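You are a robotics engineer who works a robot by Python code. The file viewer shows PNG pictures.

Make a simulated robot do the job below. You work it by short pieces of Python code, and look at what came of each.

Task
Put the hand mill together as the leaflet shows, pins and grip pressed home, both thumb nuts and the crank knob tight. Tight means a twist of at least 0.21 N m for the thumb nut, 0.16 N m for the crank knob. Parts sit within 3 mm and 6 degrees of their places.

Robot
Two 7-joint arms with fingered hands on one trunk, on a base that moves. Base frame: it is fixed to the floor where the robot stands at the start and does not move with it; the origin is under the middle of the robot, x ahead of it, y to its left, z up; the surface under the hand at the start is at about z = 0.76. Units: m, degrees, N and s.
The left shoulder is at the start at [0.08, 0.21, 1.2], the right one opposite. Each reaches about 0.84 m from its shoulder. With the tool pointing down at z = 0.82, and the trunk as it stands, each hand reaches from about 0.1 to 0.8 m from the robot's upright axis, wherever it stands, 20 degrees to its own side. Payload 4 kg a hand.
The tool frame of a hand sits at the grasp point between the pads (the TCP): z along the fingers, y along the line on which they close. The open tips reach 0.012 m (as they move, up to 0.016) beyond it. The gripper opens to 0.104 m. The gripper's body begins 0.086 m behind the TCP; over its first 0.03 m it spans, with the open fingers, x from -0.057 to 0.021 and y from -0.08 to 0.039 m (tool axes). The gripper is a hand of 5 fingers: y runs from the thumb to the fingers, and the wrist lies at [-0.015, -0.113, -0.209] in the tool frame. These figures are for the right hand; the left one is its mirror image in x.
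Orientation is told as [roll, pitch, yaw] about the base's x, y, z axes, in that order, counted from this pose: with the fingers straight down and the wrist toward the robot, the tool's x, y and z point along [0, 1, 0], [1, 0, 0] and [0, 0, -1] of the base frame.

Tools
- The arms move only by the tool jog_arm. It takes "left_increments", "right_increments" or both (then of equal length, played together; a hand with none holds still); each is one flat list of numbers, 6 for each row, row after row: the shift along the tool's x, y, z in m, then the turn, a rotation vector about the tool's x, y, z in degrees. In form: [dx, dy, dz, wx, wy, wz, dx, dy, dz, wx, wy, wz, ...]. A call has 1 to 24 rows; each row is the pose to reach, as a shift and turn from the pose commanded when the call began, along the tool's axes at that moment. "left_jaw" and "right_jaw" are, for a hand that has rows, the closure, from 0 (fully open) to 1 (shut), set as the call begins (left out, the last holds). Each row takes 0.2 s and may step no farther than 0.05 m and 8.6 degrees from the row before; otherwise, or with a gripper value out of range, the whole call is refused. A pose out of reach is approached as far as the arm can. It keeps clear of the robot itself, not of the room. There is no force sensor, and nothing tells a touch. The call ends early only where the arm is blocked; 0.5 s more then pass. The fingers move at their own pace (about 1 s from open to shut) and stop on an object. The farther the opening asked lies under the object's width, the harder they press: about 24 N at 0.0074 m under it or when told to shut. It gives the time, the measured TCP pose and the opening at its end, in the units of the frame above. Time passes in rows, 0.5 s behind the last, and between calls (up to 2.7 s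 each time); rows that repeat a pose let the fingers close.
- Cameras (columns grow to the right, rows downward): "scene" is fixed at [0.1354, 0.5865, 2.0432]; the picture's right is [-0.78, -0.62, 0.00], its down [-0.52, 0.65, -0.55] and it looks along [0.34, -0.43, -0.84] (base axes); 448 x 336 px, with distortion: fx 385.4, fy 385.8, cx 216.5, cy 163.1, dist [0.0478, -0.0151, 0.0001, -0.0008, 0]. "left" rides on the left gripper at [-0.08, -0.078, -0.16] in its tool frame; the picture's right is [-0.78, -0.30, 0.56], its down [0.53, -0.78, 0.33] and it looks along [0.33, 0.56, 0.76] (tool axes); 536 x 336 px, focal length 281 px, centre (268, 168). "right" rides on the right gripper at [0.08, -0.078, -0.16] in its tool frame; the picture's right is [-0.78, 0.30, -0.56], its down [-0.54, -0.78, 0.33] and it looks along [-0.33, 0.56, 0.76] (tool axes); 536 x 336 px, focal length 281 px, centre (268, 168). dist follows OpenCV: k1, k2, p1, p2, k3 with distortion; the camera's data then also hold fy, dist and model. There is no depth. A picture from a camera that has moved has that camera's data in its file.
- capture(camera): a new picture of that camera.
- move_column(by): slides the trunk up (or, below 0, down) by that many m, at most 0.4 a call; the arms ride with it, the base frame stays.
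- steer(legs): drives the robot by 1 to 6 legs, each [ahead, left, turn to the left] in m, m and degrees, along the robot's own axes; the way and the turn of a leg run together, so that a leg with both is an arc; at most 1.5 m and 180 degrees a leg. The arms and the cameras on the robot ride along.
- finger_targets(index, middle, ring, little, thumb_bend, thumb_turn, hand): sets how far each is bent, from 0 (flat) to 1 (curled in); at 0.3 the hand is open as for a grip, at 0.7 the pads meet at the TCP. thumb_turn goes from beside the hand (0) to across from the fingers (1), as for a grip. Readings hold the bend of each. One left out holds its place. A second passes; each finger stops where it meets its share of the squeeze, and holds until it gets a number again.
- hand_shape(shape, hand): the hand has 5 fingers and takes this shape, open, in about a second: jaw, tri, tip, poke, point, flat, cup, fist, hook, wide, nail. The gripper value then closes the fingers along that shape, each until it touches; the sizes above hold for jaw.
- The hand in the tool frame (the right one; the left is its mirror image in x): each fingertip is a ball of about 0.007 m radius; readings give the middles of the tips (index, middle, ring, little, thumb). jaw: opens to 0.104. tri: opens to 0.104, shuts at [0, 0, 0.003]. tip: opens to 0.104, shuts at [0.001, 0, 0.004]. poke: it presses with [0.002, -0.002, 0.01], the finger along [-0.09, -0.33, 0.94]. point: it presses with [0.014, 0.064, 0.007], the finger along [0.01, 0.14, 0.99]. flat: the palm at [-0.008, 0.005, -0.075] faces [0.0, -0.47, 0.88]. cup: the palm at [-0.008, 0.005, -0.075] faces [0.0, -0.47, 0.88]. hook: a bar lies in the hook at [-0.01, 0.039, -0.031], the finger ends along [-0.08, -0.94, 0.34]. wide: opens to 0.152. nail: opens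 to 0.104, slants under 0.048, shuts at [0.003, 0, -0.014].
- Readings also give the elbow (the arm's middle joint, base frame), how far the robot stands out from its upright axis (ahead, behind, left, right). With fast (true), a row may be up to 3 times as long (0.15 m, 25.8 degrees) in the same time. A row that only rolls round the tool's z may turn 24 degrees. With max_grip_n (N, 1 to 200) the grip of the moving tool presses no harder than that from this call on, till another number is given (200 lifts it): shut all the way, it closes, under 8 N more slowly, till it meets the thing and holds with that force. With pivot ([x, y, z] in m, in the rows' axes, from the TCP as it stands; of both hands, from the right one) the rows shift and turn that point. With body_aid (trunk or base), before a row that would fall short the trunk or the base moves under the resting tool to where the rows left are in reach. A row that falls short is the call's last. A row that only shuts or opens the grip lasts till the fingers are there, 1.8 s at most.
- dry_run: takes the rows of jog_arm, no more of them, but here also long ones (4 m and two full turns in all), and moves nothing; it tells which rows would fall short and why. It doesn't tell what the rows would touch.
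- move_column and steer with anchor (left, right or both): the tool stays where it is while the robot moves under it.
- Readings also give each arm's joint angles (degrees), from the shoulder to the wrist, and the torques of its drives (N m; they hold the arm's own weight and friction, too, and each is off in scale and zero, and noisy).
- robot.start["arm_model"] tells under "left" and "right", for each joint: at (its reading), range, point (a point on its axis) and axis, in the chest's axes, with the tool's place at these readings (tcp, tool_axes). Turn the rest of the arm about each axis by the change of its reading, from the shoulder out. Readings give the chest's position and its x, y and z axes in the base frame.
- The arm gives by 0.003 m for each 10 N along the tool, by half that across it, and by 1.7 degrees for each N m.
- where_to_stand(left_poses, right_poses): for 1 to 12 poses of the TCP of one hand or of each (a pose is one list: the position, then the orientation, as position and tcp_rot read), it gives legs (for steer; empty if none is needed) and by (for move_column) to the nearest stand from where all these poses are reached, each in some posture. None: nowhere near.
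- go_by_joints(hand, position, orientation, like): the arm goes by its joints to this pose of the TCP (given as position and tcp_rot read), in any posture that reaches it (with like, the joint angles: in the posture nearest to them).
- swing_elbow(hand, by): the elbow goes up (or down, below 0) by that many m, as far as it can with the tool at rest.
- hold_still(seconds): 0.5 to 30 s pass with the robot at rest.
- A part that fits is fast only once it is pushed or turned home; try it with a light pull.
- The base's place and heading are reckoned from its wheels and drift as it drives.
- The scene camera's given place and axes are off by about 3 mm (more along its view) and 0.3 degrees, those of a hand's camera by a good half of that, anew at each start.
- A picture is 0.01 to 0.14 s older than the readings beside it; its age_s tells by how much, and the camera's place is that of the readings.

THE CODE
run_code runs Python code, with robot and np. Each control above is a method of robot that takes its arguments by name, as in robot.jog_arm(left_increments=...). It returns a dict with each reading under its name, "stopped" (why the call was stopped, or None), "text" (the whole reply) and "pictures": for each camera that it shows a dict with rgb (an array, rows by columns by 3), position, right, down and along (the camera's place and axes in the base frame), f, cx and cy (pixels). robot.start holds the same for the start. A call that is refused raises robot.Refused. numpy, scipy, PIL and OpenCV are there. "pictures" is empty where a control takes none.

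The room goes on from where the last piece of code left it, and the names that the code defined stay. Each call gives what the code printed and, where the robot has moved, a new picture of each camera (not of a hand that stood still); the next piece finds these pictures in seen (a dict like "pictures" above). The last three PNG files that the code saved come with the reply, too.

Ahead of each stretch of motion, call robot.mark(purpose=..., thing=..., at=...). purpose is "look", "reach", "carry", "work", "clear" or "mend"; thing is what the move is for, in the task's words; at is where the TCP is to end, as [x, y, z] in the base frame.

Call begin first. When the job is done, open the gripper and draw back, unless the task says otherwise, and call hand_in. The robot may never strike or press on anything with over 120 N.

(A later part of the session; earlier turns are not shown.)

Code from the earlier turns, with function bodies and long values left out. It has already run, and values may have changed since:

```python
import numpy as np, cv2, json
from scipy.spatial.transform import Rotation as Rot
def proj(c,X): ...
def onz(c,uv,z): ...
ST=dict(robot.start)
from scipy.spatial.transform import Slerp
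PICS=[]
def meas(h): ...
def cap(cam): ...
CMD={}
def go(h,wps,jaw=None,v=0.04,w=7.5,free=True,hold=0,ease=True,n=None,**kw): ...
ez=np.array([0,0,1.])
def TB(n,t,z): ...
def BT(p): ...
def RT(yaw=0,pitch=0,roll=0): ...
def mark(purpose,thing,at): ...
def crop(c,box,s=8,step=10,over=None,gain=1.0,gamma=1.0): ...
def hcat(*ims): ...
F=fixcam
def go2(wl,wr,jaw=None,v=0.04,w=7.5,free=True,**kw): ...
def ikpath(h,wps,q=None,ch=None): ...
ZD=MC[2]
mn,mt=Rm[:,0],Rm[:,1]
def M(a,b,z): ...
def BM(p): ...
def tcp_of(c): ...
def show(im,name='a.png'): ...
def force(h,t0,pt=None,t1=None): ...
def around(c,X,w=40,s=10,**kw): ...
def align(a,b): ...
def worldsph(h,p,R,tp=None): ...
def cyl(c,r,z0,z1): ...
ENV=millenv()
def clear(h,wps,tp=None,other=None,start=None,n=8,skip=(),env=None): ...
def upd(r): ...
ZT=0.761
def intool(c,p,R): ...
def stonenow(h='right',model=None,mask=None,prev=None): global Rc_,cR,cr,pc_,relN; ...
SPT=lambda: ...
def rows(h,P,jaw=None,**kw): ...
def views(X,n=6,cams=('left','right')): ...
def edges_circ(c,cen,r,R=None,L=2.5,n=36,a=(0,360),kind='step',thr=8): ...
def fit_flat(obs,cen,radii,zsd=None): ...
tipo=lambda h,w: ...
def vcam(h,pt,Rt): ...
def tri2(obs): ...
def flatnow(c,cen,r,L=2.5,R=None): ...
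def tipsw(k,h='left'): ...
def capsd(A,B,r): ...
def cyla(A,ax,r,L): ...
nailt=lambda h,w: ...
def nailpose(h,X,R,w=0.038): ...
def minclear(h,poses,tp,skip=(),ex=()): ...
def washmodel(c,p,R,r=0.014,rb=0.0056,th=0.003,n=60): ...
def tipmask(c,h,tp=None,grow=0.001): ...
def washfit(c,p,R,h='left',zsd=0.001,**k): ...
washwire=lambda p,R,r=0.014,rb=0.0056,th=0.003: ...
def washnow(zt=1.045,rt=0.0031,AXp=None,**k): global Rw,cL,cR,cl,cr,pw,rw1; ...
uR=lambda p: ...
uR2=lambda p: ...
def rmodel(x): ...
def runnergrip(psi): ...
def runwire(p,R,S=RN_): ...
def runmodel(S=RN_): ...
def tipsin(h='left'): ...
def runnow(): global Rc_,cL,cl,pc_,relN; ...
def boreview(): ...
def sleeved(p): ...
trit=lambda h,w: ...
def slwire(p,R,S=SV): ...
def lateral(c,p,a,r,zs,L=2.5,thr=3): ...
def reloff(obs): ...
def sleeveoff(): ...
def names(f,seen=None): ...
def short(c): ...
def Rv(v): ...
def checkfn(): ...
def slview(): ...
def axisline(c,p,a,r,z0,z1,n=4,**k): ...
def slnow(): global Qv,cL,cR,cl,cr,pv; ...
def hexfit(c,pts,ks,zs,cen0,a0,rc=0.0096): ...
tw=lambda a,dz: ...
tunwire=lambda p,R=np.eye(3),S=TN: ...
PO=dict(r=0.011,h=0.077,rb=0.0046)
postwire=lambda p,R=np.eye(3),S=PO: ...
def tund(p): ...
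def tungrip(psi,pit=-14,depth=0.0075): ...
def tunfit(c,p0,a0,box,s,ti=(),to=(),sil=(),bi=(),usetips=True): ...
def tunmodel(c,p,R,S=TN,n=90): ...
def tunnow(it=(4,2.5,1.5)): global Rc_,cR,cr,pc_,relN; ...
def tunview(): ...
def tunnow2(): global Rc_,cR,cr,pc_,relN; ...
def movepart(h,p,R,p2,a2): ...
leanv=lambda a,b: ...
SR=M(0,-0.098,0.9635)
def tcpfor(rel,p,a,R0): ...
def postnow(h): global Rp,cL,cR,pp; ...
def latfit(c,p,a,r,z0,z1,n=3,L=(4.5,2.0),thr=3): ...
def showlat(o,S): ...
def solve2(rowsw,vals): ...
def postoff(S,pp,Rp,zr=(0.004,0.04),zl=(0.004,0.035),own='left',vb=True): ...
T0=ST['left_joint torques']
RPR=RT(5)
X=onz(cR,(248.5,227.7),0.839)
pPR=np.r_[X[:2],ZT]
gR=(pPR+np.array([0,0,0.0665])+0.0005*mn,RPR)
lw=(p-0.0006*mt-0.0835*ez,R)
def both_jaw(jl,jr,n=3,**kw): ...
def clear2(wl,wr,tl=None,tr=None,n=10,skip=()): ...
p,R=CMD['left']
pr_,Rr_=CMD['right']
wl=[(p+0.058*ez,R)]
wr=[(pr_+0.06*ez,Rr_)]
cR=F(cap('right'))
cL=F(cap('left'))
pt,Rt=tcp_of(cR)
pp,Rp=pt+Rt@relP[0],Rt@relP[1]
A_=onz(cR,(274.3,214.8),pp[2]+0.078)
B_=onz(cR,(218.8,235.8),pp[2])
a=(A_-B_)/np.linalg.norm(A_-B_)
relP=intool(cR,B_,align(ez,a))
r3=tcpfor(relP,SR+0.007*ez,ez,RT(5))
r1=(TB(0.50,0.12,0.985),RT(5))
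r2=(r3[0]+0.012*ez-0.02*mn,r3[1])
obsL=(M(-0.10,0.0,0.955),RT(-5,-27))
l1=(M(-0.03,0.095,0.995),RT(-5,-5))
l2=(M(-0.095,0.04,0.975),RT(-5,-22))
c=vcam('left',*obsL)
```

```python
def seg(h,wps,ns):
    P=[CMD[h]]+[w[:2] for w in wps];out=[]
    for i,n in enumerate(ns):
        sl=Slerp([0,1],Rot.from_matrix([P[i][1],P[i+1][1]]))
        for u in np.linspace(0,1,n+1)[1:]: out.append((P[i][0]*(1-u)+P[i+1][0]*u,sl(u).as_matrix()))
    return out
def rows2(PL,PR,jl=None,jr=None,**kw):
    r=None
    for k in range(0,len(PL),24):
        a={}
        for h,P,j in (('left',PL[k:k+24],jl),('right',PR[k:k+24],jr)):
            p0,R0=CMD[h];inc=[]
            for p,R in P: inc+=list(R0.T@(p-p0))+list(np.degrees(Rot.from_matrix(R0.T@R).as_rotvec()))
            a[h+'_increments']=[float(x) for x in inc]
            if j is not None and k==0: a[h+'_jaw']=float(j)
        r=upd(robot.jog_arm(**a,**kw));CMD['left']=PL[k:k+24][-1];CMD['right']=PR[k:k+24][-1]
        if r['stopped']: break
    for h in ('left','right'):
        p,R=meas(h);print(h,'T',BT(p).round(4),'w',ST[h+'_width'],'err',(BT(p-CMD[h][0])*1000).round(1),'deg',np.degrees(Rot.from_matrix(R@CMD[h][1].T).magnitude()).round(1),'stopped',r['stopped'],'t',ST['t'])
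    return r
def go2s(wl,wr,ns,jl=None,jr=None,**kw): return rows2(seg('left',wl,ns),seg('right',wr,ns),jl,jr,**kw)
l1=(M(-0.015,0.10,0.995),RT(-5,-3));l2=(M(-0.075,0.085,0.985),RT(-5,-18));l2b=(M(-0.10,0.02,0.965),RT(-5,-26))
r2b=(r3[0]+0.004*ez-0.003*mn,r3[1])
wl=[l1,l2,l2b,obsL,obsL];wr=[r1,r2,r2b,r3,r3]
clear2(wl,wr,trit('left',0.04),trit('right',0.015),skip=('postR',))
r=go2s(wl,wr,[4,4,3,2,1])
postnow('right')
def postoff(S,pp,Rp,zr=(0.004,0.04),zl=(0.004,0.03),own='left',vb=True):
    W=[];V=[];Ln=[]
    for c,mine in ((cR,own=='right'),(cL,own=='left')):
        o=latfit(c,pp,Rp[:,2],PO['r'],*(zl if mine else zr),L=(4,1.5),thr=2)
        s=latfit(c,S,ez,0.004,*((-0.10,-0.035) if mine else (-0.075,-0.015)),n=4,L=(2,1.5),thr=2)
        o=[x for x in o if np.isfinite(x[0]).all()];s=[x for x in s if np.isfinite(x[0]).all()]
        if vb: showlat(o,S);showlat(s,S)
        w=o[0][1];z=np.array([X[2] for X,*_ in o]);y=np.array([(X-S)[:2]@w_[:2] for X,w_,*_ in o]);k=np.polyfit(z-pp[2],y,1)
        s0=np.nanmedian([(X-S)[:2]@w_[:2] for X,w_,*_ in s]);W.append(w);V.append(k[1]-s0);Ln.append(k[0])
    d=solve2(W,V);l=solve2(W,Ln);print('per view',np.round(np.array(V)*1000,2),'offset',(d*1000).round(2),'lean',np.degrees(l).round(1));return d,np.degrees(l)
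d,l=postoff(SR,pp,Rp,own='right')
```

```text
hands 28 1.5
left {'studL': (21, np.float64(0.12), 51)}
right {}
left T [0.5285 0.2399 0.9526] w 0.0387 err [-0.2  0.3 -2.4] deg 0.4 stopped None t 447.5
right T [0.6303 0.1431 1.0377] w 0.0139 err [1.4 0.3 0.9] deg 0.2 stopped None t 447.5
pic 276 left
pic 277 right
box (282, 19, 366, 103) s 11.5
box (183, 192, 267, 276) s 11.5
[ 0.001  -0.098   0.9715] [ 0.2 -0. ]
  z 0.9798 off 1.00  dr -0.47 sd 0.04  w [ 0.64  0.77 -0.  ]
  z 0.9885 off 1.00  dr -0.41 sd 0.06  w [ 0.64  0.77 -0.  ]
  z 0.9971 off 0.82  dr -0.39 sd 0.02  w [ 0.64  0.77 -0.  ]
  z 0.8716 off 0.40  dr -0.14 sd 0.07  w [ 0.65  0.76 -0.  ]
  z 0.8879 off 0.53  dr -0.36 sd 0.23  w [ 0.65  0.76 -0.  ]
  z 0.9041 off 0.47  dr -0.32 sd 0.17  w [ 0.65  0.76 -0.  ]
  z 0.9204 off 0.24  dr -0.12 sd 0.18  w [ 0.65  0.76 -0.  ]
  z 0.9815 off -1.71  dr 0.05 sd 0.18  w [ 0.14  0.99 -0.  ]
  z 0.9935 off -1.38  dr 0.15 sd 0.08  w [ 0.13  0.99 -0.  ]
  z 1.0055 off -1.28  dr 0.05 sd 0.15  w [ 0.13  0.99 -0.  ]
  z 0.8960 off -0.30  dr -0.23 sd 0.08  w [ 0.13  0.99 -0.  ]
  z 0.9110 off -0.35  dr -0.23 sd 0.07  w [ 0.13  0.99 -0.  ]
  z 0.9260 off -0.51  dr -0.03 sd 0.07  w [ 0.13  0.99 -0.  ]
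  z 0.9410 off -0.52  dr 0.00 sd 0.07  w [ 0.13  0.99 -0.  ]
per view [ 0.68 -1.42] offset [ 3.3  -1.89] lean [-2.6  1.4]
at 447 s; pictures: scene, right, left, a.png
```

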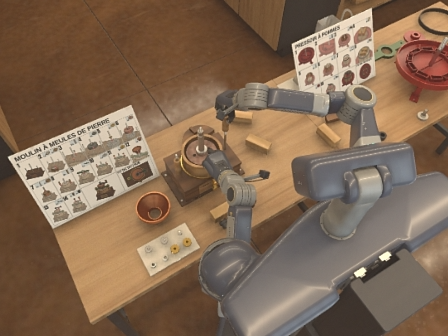

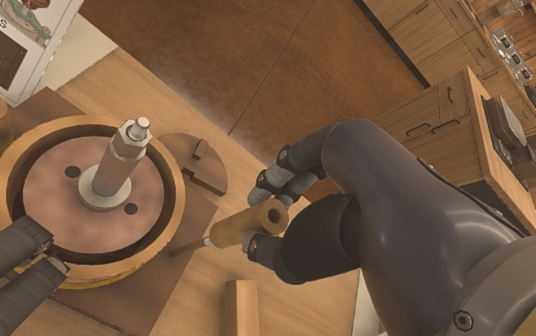

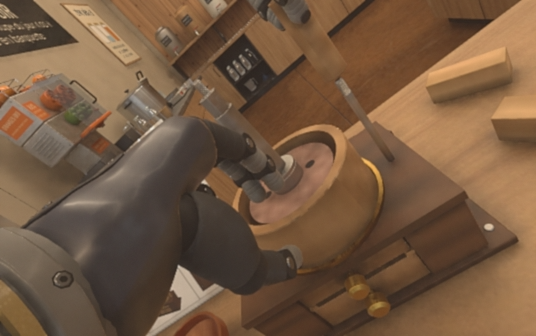

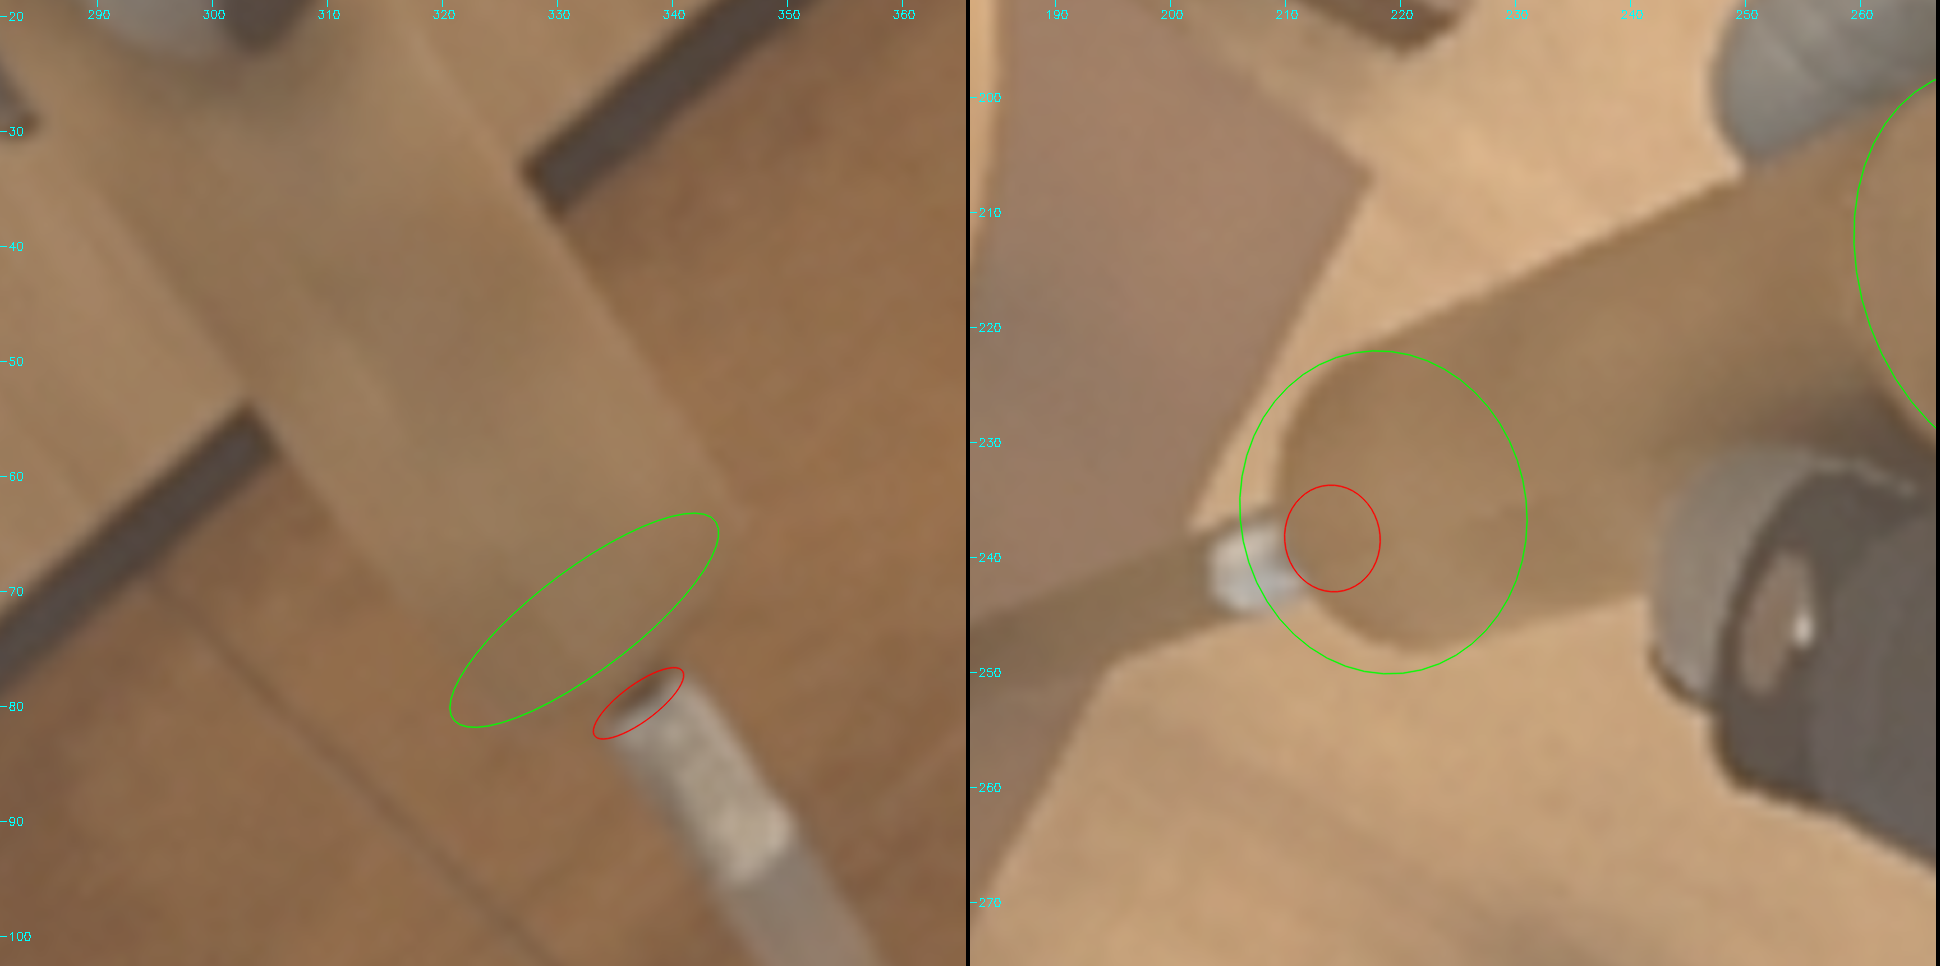

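```python
a=leanv(*l);a/=np.linalg.norm(a);pp=np.r_[(SR+d[0]*mn+d[1]*mt)[:2],0.9705];Rp=align(ez,a);relP=intool(cR,pp,Rp)
w=movepart('right',pp,Rp,SR+0.003*ez,ez)
r=go('right',[w+(0.003,)],hold=1)
postnow('right');d,l=postoff(SR,pp,Rp,own='right');print(np.array(ST['right_fingertips']))
```

```text
right T [0.6295 0.1432 1.0321] w 0.0139 err mm [ 0.9  0.2 -0.9] deg [0.1 0.2 0.1] t 448.3
pic 278 left
pic 279 right
box (282, 19, 366, 103) s 11.5
box (189, 188, 273, 272) s 11.5
[-0.0008 -0.098   0.965 ] [-0.1 -0. ]
  z 0.9733 off -0.13  dr -0.18 sd 0.04  w [0.66 0.75 0.  ]
  z 0.9820 off -0.13  dr -0.20 sd 0.00  w [0.66 0.75 0.  ]
  z 0.9907 off -0.20  dr -0.20 sd 0.04  w [0.66 0.75 0.  ]
  z 0.8716 off -0.21  dr -0.14 sd 0.03  w [ 0.66  0.75 -0.  ]
  z 0.8879 off -0.27  dr -0.23 sd 0.12  w [ 0.66  0.75 -0.  ]
  z 0.9041 off -0.07  dr -0.39 sd 0.07  w [ 0.66  0.75 -0.  ]
  z 0.9204 off -0.37  dr -0.15 sd 0.19  w [ 0.66  0.75 -0.  ]
  z 0.9750 off -0.33  dr 0.08 sd 0.31  w [0.13 0.99 0.  ]
  z 0.9870 off -0.10  dr 0.20 sd 0.13  w [0.13 0.99 0.  ]
  z 0.9990 off -0.05  dr 0.17 sd 0.21  w [0.13 0.99 0.  ]
  z 0.8960 off -0.24  dr -0.23 sd 0.13  w [ 0.13  0.99 -0.  ]
  z 0.9110 off -0.21  dr -0.26 sd 0.14  w [ 0.13  0.99 -0.  ]
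  z 0.9260 off -0.45  dr 0.00 sd 0.09  w [ 0.13  0.99 -0.  ]
  z 0.9410 off -0.38  dr 0.05 sd 0.14  w [ 0.13  0.99 -0.  ]
per view [ 0.15 -0.11] offset [ 0.41 -0.16] lean [-1.3  0.8]
[[ 0.0095  0.014   0.0035]
 [-0.0101  0.015   0.0036]
 [-0.0254 -0.0049 -0.0665]
 [-0.0374 -0.0061 -0.0699]
 [ 0.     -0.0151  0.0028]]
at 448 s; pictures: scene, right, a.png
```

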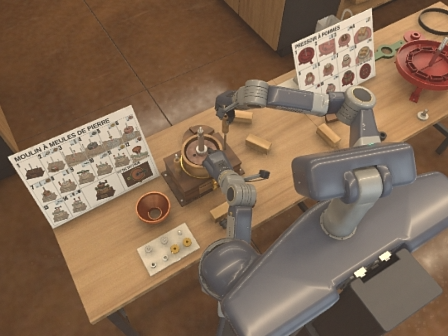

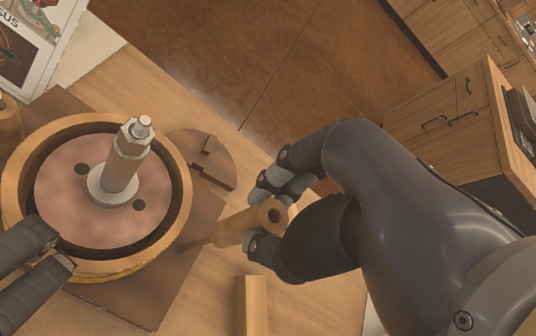

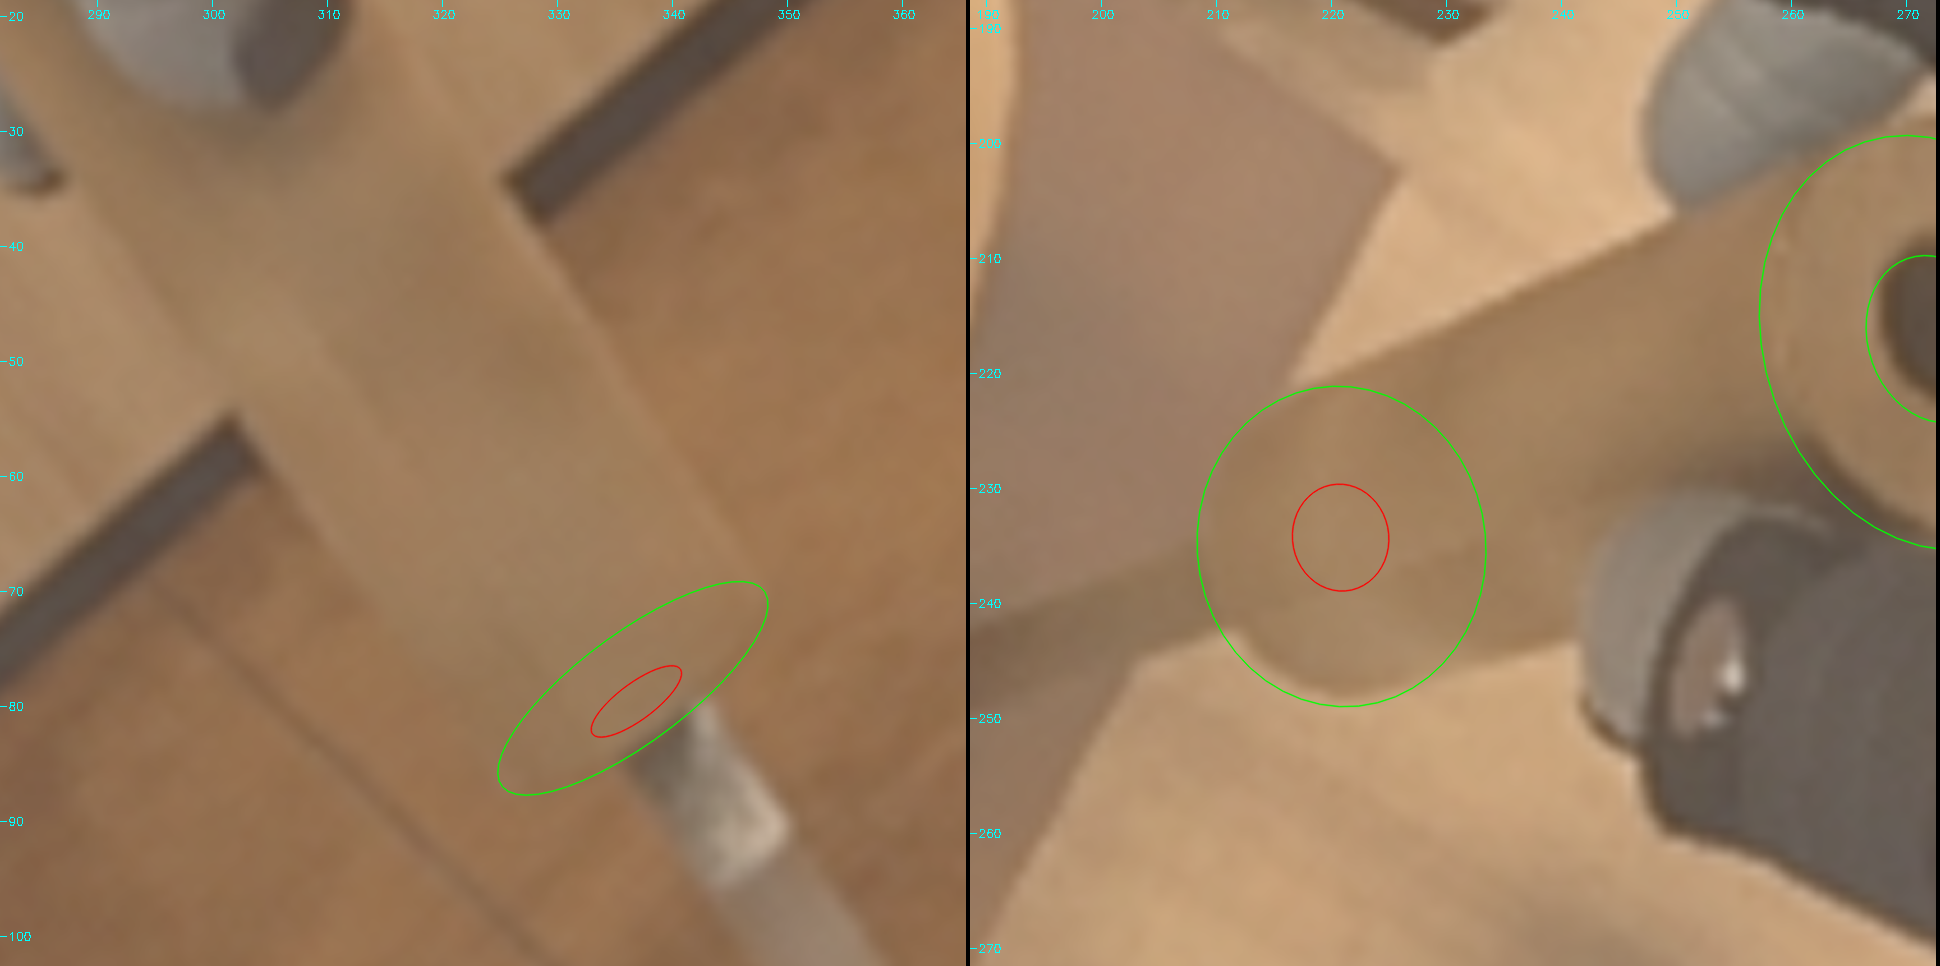

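```python
T0=ST['right_joint torques'];p,R=CMD['right']
r=go('right',[(p-0.0003*mn+0.0001*mt-0.010*ez,R,0.003)],hold=0)
f1=force('right',T0);print(f1)
if f1[0][2]>-5:
    p,R=CMD['right'];r=go('right',[(p-0.014*ez,R,0.004)]);print(force('right',T0))
postnow('right');print(np.array(ST['right_fingertips']))
```

```text
right T [0.6296 0.144  1.0219] w 0.0139 err mm [ 1.2  0.8 -1. ] deg [0.1 0.  0.1] t 449.5
(array([ 2.3,  0.3, -3. ]), array([ 0.1, -0.8,  0.3,  0.2, -0.1, -0.1,  0.1]))
right T [0.6292 0.1433 1.0089] w 0.0139 err mm [ 0.7  0.  -0. ] deg [0.1 0.  0. ] t 450.9
(array([ 0.7,  0.3, -1.6]), array([ 0.7, -0. ,  0.3, -0.5,  0.1,  0. , -0. ]))
pic 280 left
pic 281 right
box (282, 19, 366, 103) s 11.5
box (203, 182, 287, 266) s 11.5
[-0.0012 -0.0982  0.9413] [-0.1 -0. ]
[[ 0.0095  0.014   0.0035]
 [-0.0101  0.015   0.0036]
 [-0.0254 -0.0049 -0.0665]
 [-0.0374 -0.0061 -0.0699]
 [ 0.     -0.0151  0.0028]]
at 451 s; pictures: scene, right, a.png
```

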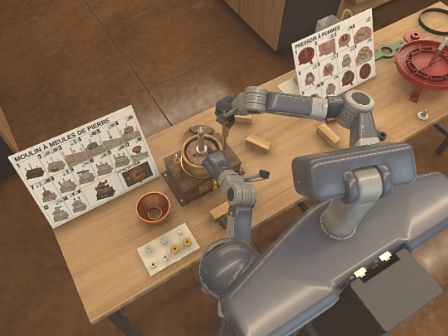

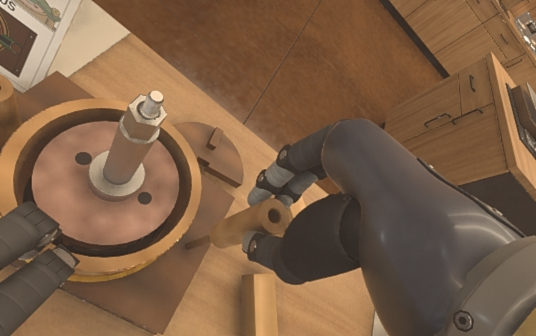

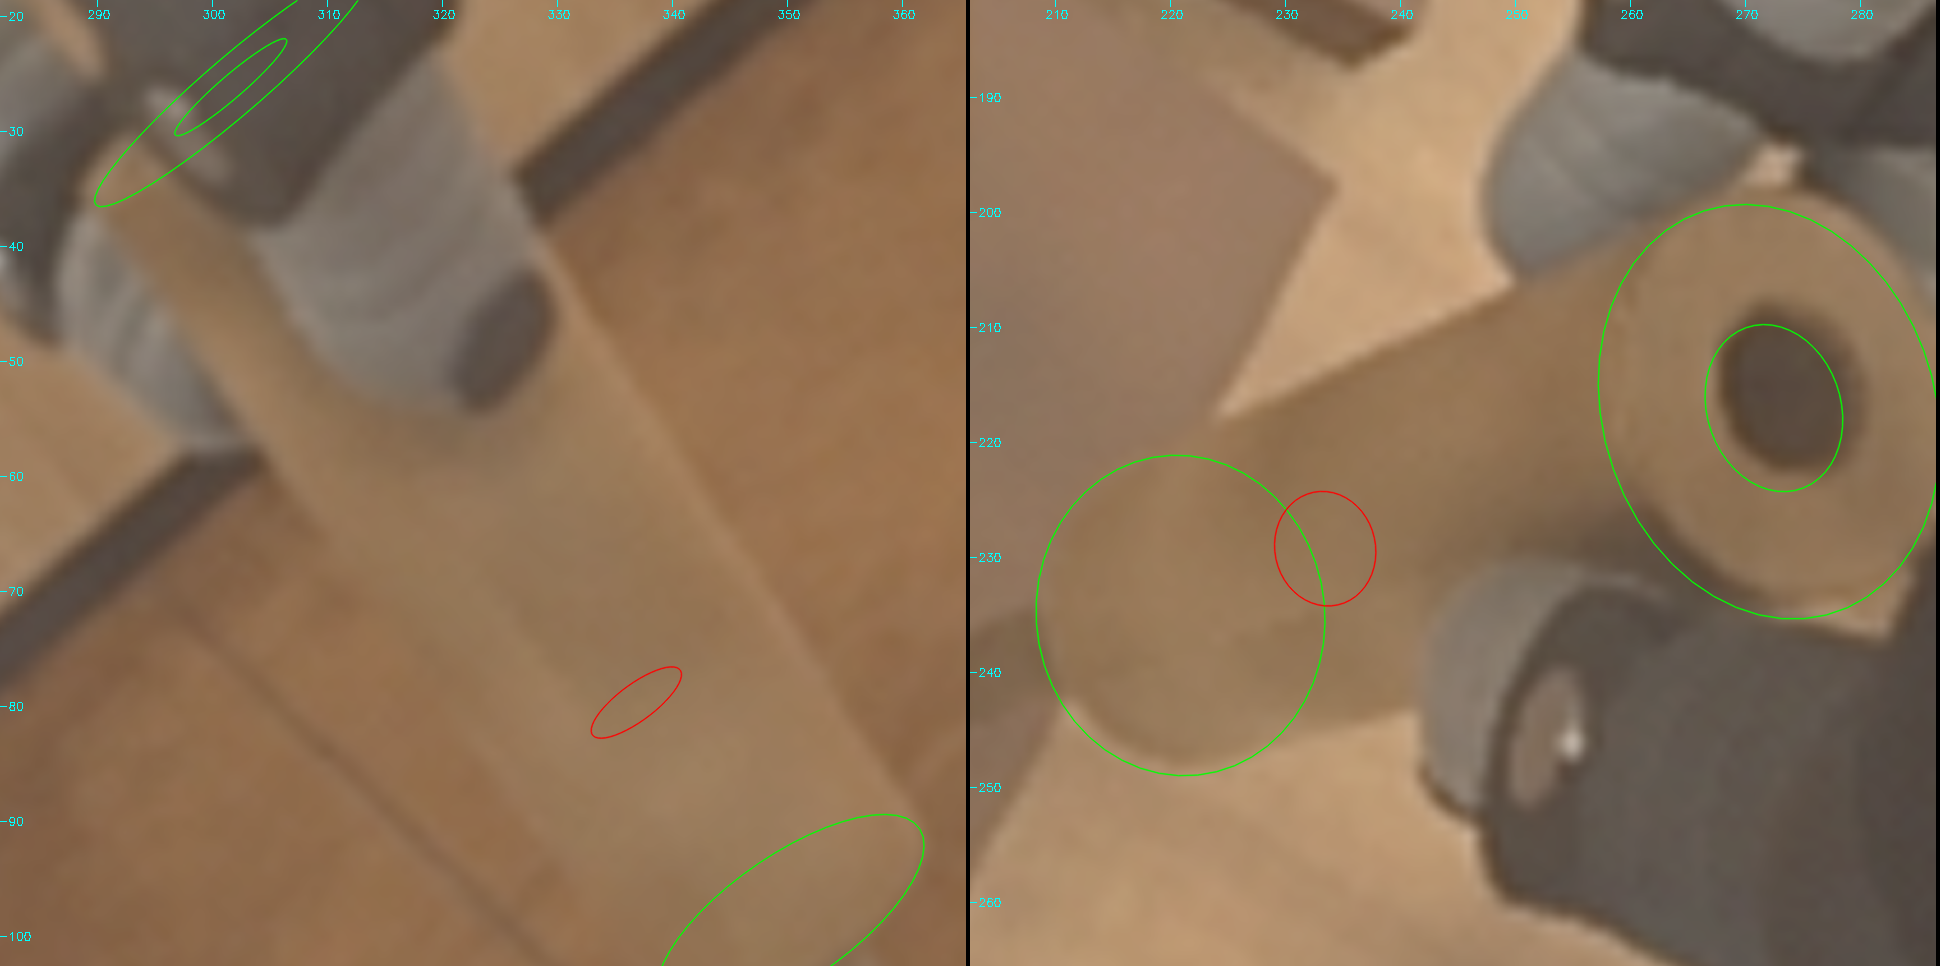

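```python
cS=F(cap('scene'))
show(crop(cS,(270,0,448,150),s=9,step=10),'a.png')
print([(i,c.get('cam') or c.get('name')) for i,c in (PICS.items() if isinstance(PICS,dict) else enumerate(PICS))][:5], type(PICS))
Xb=TB(0.76,-0.83,0.77)
for i,c in (PICS.items() if isinstance(PICS,dict) else enumerate(PICS)):
    try:
        d=Xb-np.array(c['position']);
        if d@np.array(c['along'])>0 and c['rgb'].shape[1]>500:
            uv=proj(F(c),Xb[None])[0]
            if 0<uv[0]<536 and 0<uv[1]<336: print(i,uv.round(),np.linalg.norm(d).round(2),BT(np.array(c['position'])).round(2))
    except Exception as e: print(i,e);break
```

```text
pic 282 scene
[(0, 'scene'), (1, 'left'), (2, 'right'), (3, 'scene'), (4, 'left')] <class 'list'>
5 [429. 325.] 1.2 [0.48 0.18 1.36]
98 [389.  49.] 1.24 [0.59 0.37 1.03]
100 [427.  17.] 1.22 [0.6  0.35 1.05]
102 [429.  14.] 1.22 [0.6  0.35 1.04]
104 [430.  14.] 1.22 [0.6  0.35 1.04]
106 [431.  13.] 1.22 [0.6  0.35 1.03]
139 [317.  70.] 0.5 [ 0.46 -0.53  1.04]
141 [342.  21.] 0.47 [ 0.46 -0.53  0.95]
143 [341.  19.] 0.47 [ 0.45 -0.53  0.95]
144 [333.  36.] 0.48 [ 0.45 -0.53  0.98]
145 [341.  26.] 0.47 [ 0.45 -0.53  0.95]
146 [340.  27.] 0.47 [ 0.45 -0.53  0.95]
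147 [334.  39.] 0.47 [ 0.45 -0.53  0.97]
148 [334.  39.] 0.47 [ 0.45 -0.53  0.97]
149 [429.  69.] 0.73 [ 0.44 -0.23  1.03]
152 [356.  60.] 0.46 [ 0.47 -0.55  0.99]
153 [364.  51.] 0.45 [ 0.47 -0.55  0.97]
154 [368.  51.] 0.45 [ 0.47 -0.55  0.97]
155 [361.  59.] 0.46 [ 0.47 -0.55  0.99]
156 [361.  58.] 0.46 [ 0.47 -0.55  0.99]
157 [353.  85.] 0.5 [ 0.47 -0.52  1.04]
158 [451.  89.] 0.67 [ 0.47 -0.29  1.04]
161 [451.  89.] 0.67 [ 0.47 -0.29  1.04]
at 451 s; pictures: a.png
```

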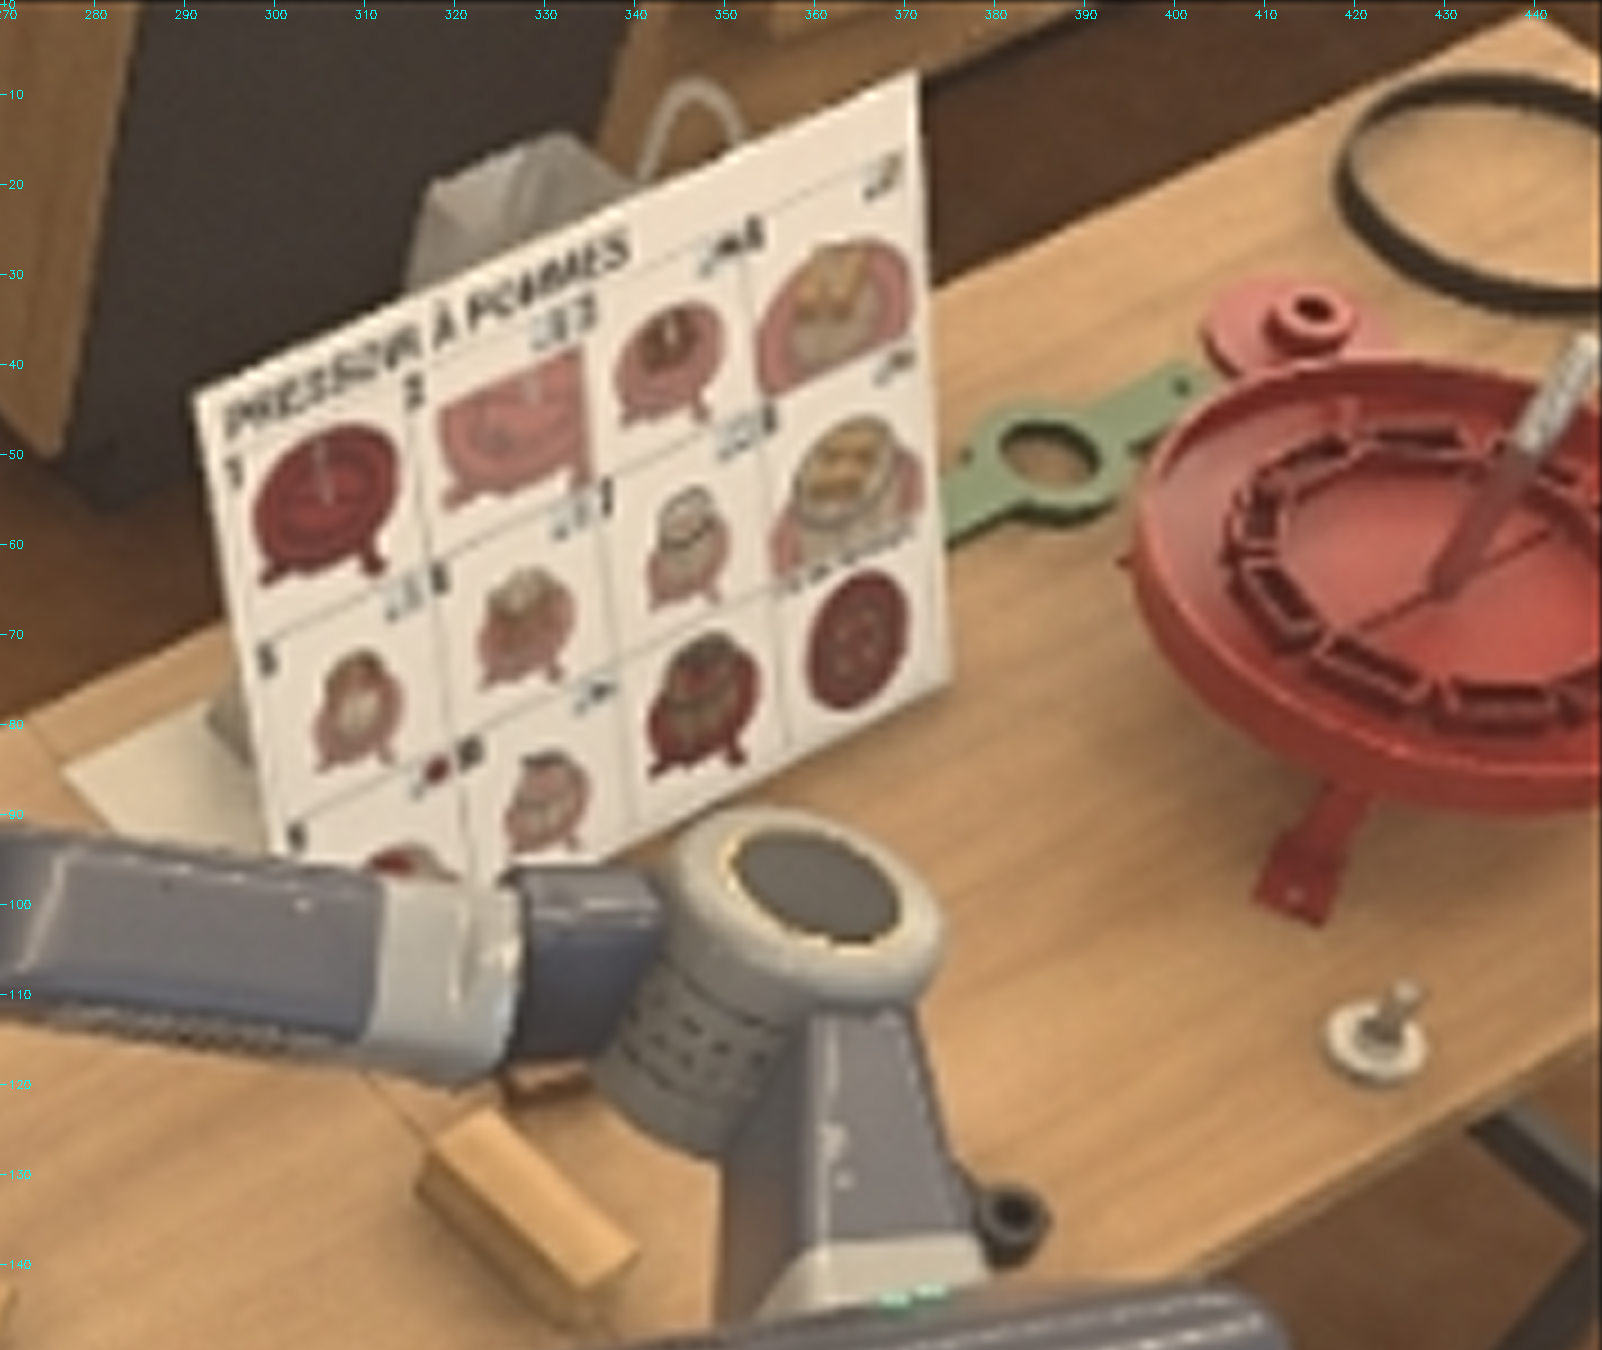

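```python
c139=F(PICS[139]);c157=F(PICS[157]);c149=F(PICS[149]);c158=F(PICS[158])
show(hcat(crop(c139,(200,0,480,200),s=3.5,step=20),crop(c157,(230,0,510,200),s=3.5,step=20)),'a.png')
show(hcat(crop(c139,(270,30,370,120),s=10,step=10),crop(c157,(305,45,405,135),s=9.5,step=10)),'b.png')
show(hcat(crop(c149,(300,0,536,200),s=4,step=20),crop(c158,(300,0,536,200),s=4,step=20)),'c.png')
```

```text
at 451 s; pictures: a.png, b.png, c.png
```

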